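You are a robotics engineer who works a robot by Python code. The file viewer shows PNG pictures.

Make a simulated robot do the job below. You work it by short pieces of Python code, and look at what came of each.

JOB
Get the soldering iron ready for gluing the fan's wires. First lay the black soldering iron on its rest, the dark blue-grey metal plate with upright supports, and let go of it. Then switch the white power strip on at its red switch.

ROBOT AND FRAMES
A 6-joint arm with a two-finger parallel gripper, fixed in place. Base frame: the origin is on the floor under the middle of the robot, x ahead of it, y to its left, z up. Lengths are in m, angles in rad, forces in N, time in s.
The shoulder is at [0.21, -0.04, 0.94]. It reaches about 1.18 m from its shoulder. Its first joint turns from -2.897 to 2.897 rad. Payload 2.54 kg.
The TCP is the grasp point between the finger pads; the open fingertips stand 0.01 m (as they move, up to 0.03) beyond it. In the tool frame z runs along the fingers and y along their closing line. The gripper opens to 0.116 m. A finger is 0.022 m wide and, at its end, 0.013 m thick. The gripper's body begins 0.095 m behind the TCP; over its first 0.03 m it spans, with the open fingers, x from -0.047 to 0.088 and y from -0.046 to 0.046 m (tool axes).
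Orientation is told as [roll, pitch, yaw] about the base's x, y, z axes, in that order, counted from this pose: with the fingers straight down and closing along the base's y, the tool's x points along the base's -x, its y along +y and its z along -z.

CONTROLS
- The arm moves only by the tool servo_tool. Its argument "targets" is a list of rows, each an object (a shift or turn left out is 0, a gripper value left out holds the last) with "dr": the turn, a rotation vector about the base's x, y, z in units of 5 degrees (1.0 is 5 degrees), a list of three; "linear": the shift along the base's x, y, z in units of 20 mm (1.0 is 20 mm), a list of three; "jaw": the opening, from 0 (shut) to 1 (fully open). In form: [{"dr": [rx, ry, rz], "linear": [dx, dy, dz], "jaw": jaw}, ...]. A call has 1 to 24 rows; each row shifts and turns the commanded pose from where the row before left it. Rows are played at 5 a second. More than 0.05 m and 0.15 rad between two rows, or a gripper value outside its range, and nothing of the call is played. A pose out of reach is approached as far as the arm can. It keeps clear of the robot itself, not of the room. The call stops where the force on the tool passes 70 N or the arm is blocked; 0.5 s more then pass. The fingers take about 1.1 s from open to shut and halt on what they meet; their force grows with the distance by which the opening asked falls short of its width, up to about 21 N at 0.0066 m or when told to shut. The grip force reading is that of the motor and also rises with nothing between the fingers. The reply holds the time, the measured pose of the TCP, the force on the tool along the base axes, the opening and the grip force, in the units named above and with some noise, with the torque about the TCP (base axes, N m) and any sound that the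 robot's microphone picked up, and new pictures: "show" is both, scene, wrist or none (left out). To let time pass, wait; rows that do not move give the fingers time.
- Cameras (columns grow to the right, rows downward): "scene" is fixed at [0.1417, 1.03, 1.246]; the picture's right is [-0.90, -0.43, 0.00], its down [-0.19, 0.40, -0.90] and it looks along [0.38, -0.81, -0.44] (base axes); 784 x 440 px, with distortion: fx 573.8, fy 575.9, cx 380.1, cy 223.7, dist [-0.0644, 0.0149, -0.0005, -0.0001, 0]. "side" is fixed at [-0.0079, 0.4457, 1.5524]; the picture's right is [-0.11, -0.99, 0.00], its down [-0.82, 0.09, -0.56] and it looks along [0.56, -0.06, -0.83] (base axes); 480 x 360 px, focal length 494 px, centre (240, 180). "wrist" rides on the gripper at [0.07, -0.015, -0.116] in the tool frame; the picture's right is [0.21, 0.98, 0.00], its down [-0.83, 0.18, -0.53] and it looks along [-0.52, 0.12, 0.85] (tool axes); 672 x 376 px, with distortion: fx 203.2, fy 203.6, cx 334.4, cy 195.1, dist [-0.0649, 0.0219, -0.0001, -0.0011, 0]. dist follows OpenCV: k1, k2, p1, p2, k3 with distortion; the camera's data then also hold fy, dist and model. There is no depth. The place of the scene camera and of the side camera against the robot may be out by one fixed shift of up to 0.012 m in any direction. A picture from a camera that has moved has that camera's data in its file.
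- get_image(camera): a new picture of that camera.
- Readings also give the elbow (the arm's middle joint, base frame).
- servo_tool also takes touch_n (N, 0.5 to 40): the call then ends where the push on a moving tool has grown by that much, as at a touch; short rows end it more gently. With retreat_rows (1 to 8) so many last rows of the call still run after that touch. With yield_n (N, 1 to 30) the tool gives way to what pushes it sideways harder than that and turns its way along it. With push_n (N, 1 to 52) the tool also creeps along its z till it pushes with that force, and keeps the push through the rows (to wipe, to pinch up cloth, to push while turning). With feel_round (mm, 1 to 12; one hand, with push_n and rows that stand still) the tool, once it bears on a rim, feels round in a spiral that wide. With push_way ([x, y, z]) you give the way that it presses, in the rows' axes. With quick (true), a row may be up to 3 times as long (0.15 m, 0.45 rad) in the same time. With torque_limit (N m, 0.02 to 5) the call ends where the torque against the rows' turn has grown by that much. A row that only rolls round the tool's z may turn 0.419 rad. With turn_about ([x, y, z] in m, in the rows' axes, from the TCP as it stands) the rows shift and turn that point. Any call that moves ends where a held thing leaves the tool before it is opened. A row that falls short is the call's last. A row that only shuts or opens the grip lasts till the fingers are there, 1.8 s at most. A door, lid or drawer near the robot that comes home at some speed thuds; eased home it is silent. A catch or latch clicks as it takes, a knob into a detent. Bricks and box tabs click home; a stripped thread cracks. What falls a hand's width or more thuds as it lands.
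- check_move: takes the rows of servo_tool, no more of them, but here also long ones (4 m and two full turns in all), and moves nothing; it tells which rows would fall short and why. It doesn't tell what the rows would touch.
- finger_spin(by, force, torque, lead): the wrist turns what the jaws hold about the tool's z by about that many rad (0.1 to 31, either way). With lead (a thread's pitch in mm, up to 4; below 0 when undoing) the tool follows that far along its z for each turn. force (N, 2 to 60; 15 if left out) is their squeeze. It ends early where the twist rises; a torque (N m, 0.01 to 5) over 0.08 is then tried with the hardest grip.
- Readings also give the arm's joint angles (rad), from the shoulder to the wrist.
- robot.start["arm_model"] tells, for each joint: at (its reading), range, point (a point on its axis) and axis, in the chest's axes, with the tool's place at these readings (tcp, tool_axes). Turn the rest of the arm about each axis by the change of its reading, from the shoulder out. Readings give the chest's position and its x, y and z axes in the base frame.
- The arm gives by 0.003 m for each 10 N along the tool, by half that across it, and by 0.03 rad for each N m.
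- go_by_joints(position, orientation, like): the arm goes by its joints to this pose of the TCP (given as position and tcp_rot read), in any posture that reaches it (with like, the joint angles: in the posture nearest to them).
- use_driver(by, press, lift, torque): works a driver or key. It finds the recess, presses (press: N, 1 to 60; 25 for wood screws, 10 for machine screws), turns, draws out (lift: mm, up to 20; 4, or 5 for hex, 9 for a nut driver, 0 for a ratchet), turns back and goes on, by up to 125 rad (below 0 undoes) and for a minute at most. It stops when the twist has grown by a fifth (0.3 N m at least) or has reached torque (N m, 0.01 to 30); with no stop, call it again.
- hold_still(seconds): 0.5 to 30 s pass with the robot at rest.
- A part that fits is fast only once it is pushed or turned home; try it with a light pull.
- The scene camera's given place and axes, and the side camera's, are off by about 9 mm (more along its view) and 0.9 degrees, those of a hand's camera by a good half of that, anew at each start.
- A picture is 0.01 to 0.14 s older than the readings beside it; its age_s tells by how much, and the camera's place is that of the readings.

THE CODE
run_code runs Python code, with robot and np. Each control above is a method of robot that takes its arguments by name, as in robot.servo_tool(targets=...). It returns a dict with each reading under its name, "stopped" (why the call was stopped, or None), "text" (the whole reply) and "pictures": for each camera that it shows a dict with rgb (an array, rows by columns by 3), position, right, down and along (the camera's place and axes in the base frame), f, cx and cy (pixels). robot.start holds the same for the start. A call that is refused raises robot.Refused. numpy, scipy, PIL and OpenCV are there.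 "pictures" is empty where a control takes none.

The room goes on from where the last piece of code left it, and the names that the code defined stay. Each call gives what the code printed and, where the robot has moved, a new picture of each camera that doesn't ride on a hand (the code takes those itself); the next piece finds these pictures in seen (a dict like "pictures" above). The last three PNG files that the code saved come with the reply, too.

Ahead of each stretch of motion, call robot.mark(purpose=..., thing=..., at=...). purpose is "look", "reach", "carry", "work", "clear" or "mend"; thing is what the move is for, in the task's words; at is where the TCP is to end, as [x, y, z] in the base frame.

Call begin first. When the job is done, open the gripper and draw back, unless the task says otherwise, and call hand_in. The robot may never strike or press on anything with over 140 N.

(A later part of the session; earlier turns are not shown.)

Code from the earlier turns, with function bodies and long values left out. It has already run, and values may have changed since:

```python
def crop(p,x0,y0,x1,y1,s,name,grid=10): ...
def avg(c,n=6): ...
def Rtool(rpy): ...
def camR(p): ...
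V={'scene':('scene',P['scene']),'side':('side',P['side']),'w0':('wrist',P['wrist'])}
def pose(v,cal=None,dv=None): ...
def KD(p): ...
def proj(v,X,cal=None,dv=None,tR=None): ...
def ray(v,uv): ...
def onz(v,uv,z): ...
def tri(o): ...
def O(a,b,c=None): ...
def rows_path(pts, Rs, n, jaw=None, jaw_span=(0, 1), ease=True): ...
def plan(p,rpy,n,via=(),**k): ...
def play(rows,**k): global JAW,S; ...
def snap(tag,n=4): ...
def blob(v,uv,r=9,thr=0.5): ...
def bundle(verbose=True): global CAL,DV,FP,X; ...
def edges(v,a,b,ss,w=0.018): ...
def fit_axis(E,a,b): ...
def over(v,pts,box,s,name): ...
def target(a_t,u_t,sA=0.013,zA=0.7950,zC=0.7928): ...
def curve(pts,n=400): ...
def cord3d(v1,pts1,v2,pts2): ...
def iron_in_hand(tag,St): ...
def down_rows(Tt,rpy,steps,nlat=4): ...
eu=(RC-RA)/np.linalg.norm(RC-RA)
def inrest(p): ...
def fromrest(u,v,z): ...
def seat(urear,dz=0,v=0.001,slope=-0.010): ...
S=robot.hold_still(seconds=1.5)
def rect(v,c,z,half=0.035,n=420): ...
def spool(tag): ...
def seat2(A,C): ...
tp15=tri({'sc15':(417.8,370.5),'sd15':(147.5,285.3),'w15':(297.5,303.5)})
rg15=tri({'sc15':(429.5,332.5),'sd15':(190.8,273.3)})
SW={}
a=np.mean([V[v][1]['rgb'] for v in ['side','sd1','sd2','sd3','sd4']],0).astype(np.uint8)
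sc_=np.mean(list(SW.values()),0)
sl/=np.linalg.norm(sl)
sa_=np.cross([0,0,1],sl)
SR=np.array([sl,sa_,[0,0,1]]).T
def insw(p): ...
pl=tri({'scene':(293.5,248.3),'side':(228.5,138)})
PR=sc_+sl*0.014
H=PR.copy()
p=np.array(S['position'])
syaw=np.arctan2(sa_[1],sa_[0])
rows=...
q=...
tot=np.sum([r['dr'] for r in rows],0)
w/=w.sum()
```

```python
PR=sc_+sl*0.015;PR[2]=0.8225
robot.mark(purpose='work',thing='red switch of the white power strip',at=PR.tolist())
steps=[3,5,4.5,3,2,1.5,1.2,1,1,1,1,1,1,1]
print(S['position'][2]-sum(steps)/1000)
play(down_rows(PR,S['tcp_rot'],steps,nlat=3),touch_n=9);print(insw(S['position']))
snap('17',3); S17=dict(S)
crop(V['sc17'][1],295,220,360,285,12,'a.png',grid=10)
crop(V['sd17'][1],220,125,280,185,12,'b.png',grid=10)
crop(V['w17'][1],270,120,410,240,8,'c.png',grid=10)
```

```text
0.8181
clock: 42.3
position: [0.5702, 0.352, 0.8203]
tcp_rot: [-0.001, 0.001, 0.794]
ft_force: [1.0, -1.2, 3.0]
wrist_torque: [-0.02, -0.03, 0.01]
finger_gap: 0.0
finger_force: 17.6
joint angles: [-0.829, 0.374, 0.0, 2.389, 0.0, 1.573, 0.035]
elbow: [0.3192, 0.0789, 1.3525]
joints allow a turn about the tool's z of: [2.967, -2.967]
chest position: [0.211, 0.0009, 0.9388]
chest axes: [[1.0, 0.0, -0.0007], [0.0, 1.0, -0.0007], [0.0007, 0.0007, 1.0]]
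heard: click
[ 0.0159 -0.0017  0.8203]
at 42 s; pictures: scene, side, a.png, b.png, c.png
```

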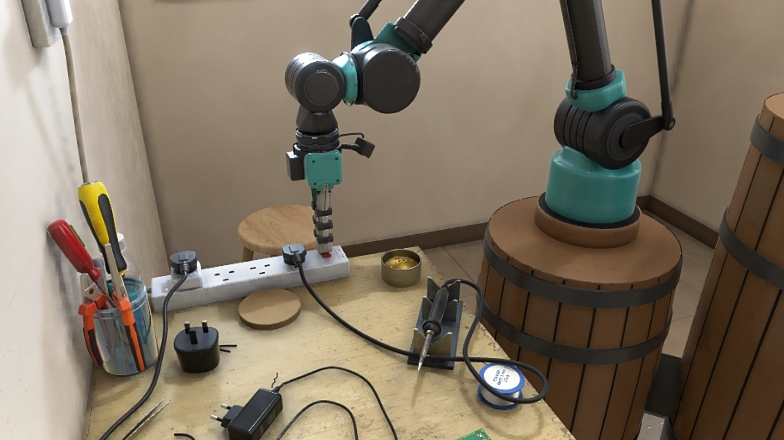

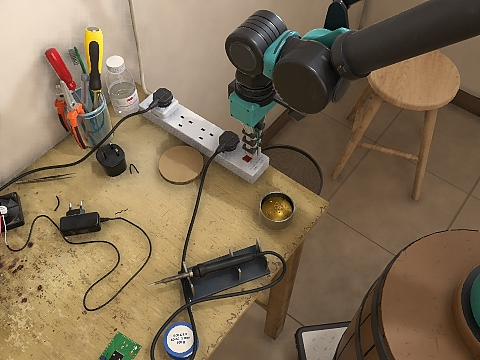

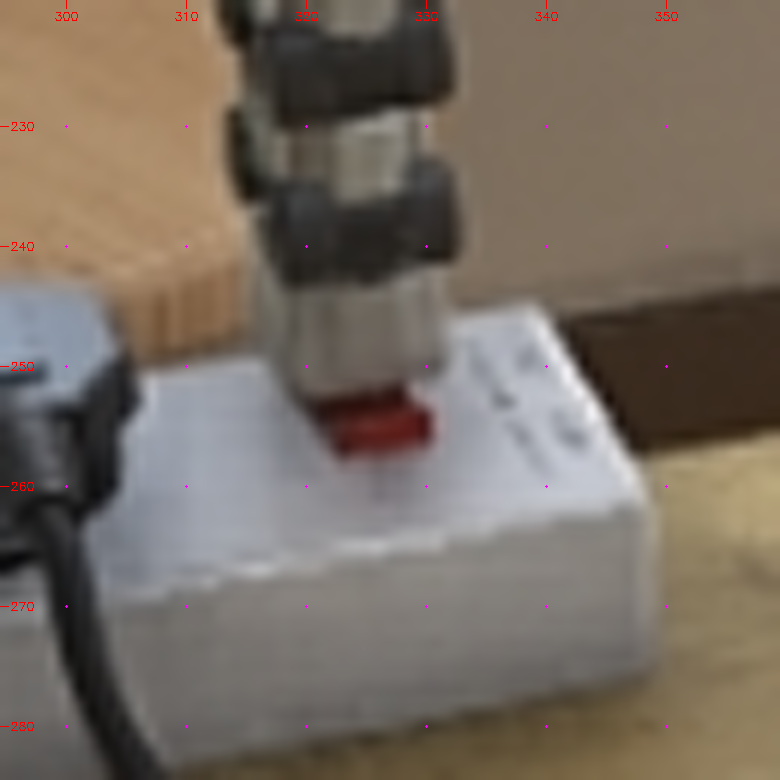

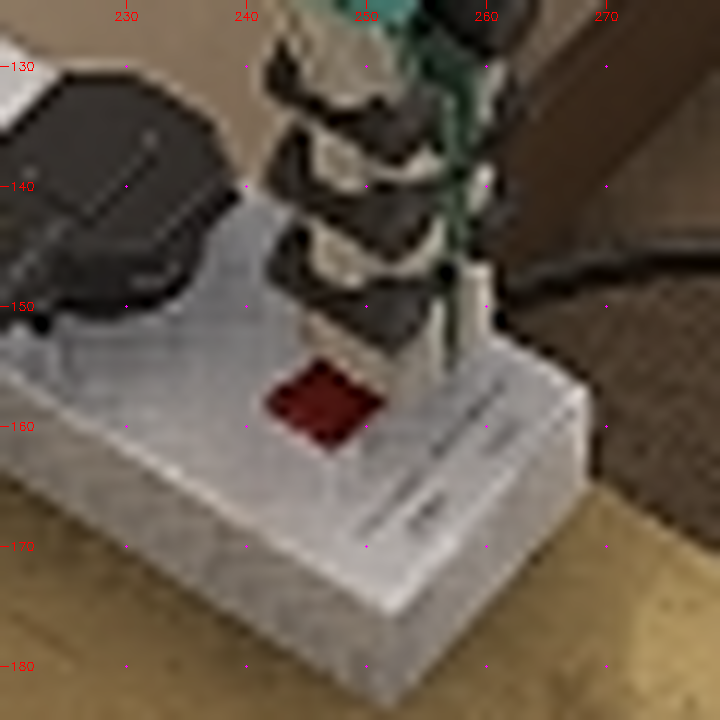

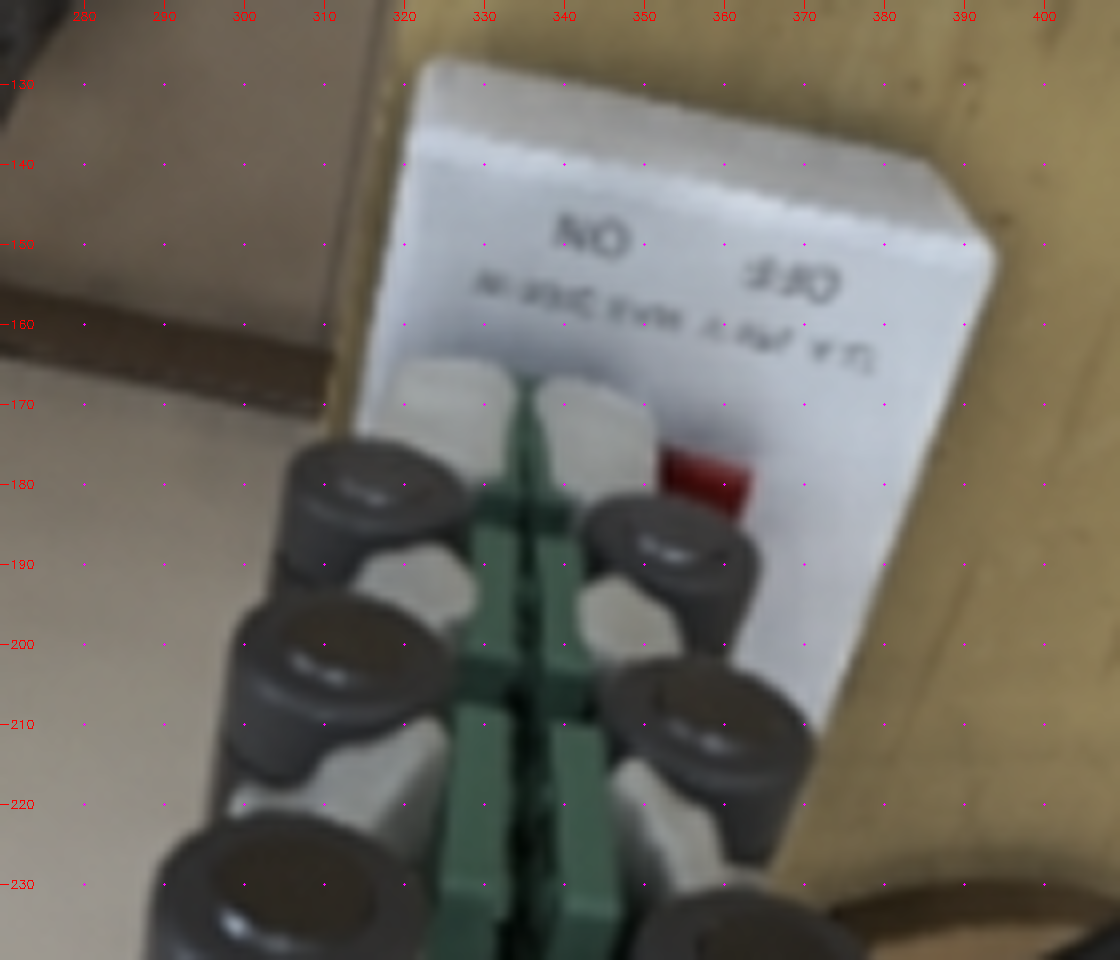

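```python
p=np.array(S['position']);Hf=np.array([0.55,0.31,0.97])
robot.mark(purpose='clear',thing='red switch of the white power strip',at=Hf.tolist())
play(plan(Hf,S['tcp_rot'],11,via=[p+[0,0,.10]],jaw=1.0,jaw_span=(0.36,0.9)))
S=robot.hold_still(seconds=2);print(S['text'])
snap('18',8)
a=np.hstack([V[v][1]['rgb'][240:268,310:342] for v in ['scene','sc18']]);b=np.hstack([V[v][1]['rgb'][144:172,232:264] for v in ['side','sd18']])
crop(np.vstack([a,b]),0,0,64,56,16,'a.png',grid=0)
spool('18')
crop(V['w18'][1],0,0,672,376,2,'c.png',grid=0)
a=np.hstack([V[v][1]['rgb'][265:415,395:555] for v in ['sc16','sc18']]);crop(a,0,0,320,150,5,'b.png',grid=0)
import os;os.remove('spool.png')
```

```text
clock: 45.1
position: [0.5508, 0.3112, 0.9675]
tcp_rot: [-0.002, -0.001, 0.785]
ft_force: [-0.9, -0.1, -0.5]
wrist_torque: [0.05, 0.0, 0.0]
finger_gap: 0.116
finger_force: 0.2
joint angles: [-0.799, 0.072, 0.0, 2.016, -0.002, 1.571, 0.014]
elbow: [0.2327, -0.0165, 1.3816]
joints allow a turn about the tool's z of: [2.967, -2.967]
chest position: [0.211, 0.0008, 0.9388]
chest axes: [[1.0, 0.0, -0.0007], [0.0, 1.0, -0.0005], [0.0007, 0.0005, 1.0]]
clock: 47.1
position: [0.5505, 0.3114, 0.9673]
tcp_rot: [-0.002, -0.001, 0.785]
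ft_force: [0.9, -0.8, 0.5]
mean force: [-0.09, 0.28, 0.21]
wrist_torque: [-0.01, -0.02, -0.03]
finger_gap: 0.116
finger_force: 0.1
joint angles: [-0.801, 0.072, 0.0, 2.016, -0.002, 1.571, 0.016]
elbow: [0.2327, -0.0165, 1.3816]
chest position: [0.211, 0.0008, 0.9388]
chest axes: [[1.0, 0.0, -0.0007], [0.0, 1.0, -0.0005], [0.0007, 0.0005, 1.0]]
sc18 score, turn deg, shift mm (0.822726309299469, np.float64(-24.0), array([ 7.83333333, -0.5       ]))
sd18 score, turn deg, shift mm (0.7036224603652954, np.float64(-23.0), array([7.83333333, 0.        ]))
at 47 s; pictures: scene, side, a.png, c.png, b.png
```

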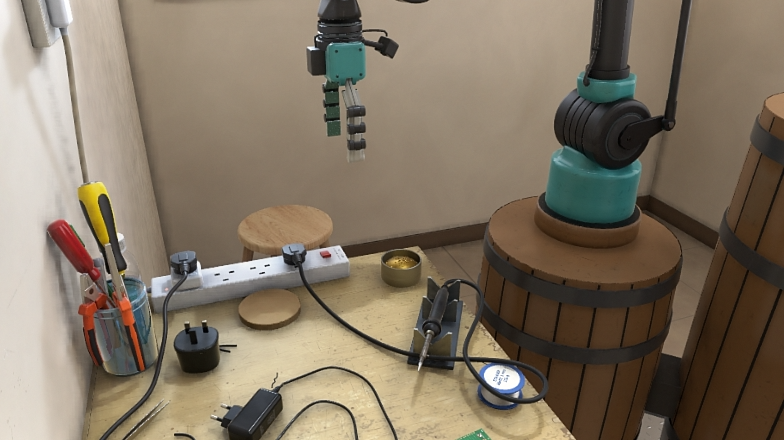

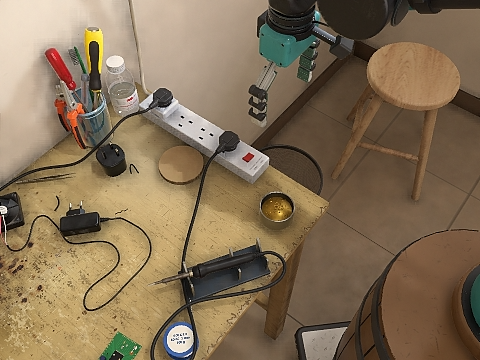

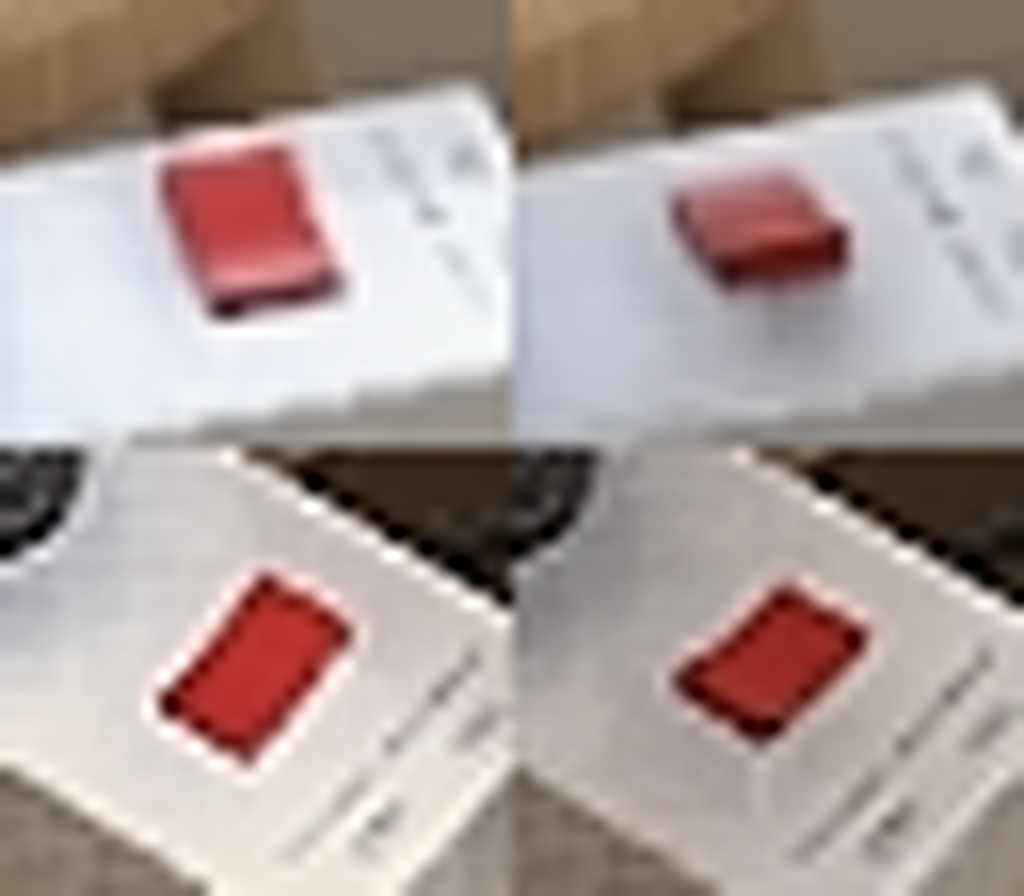

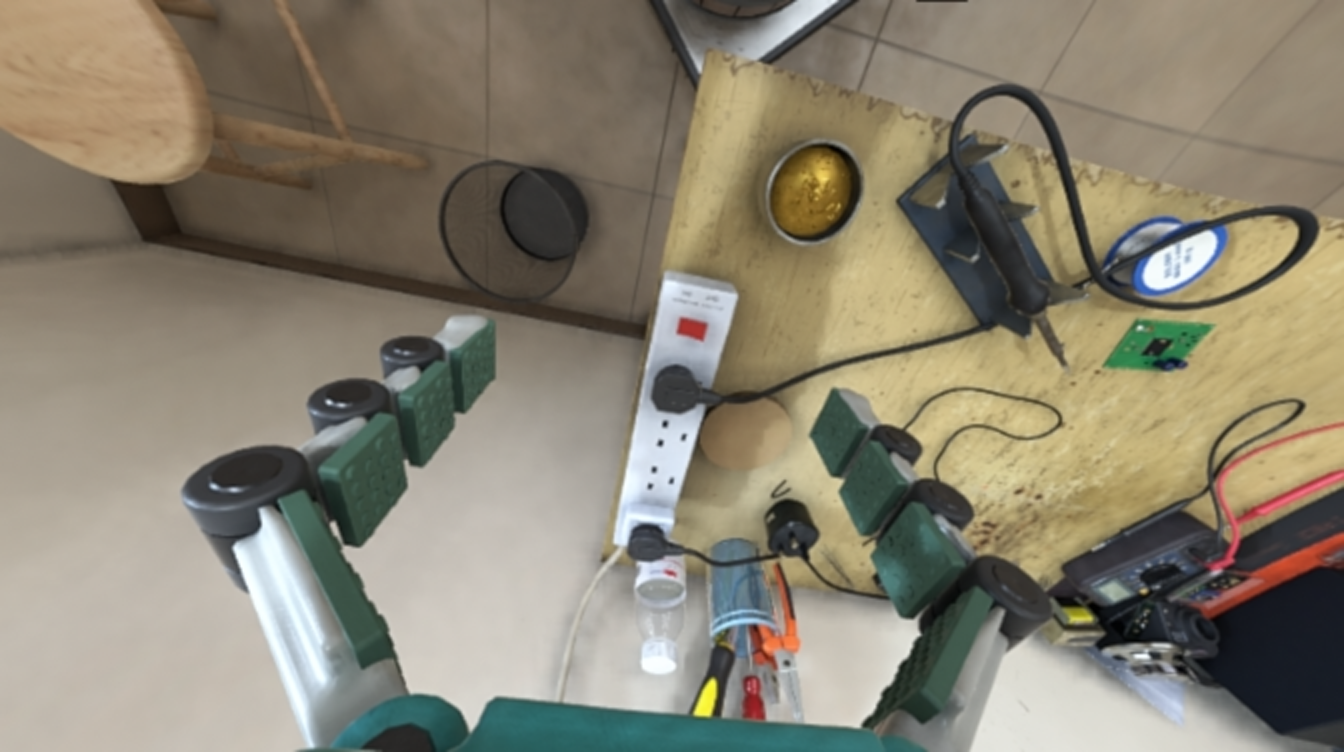

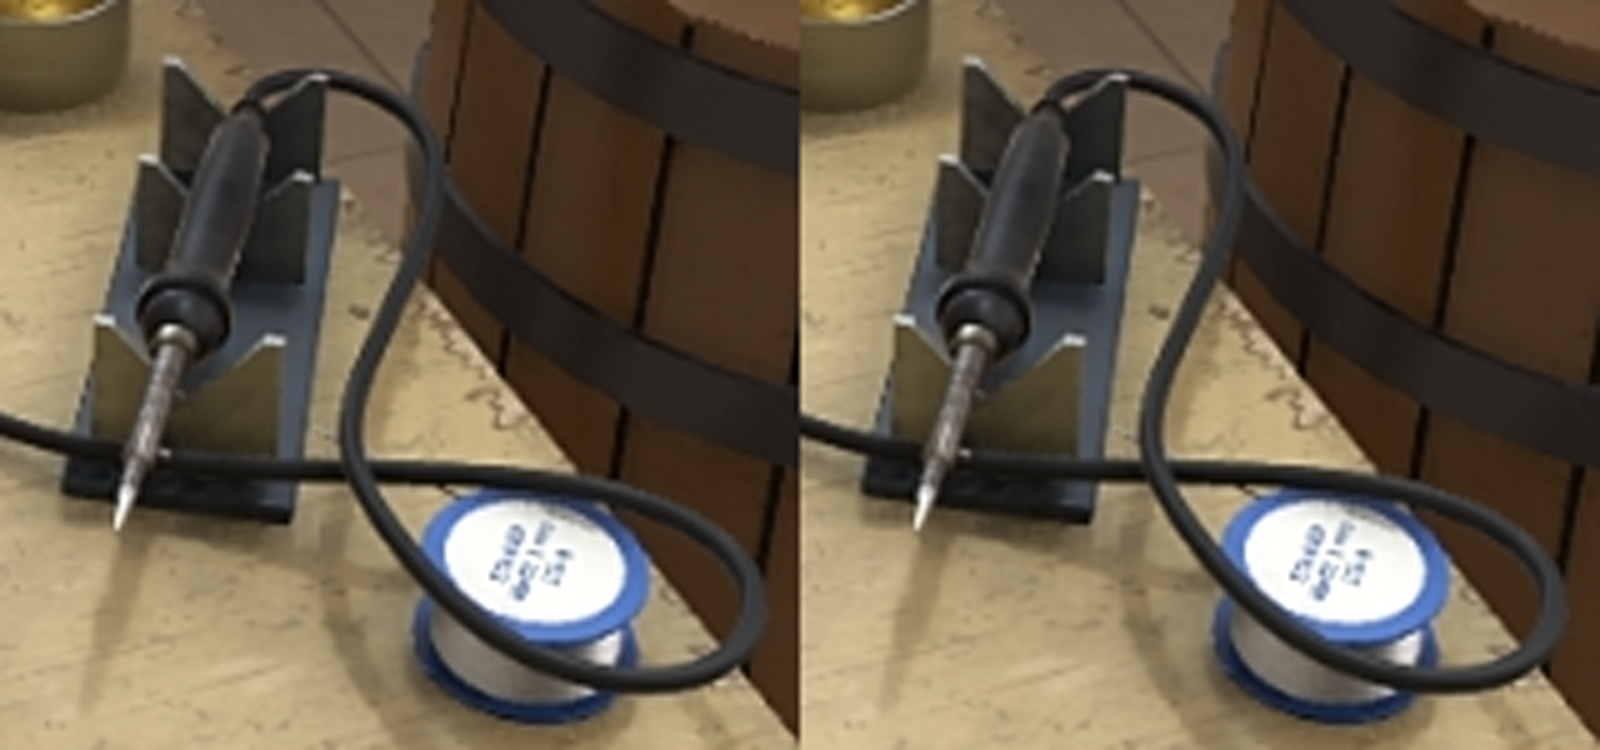

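Request:
hand_in()

```text
Handed in.
```

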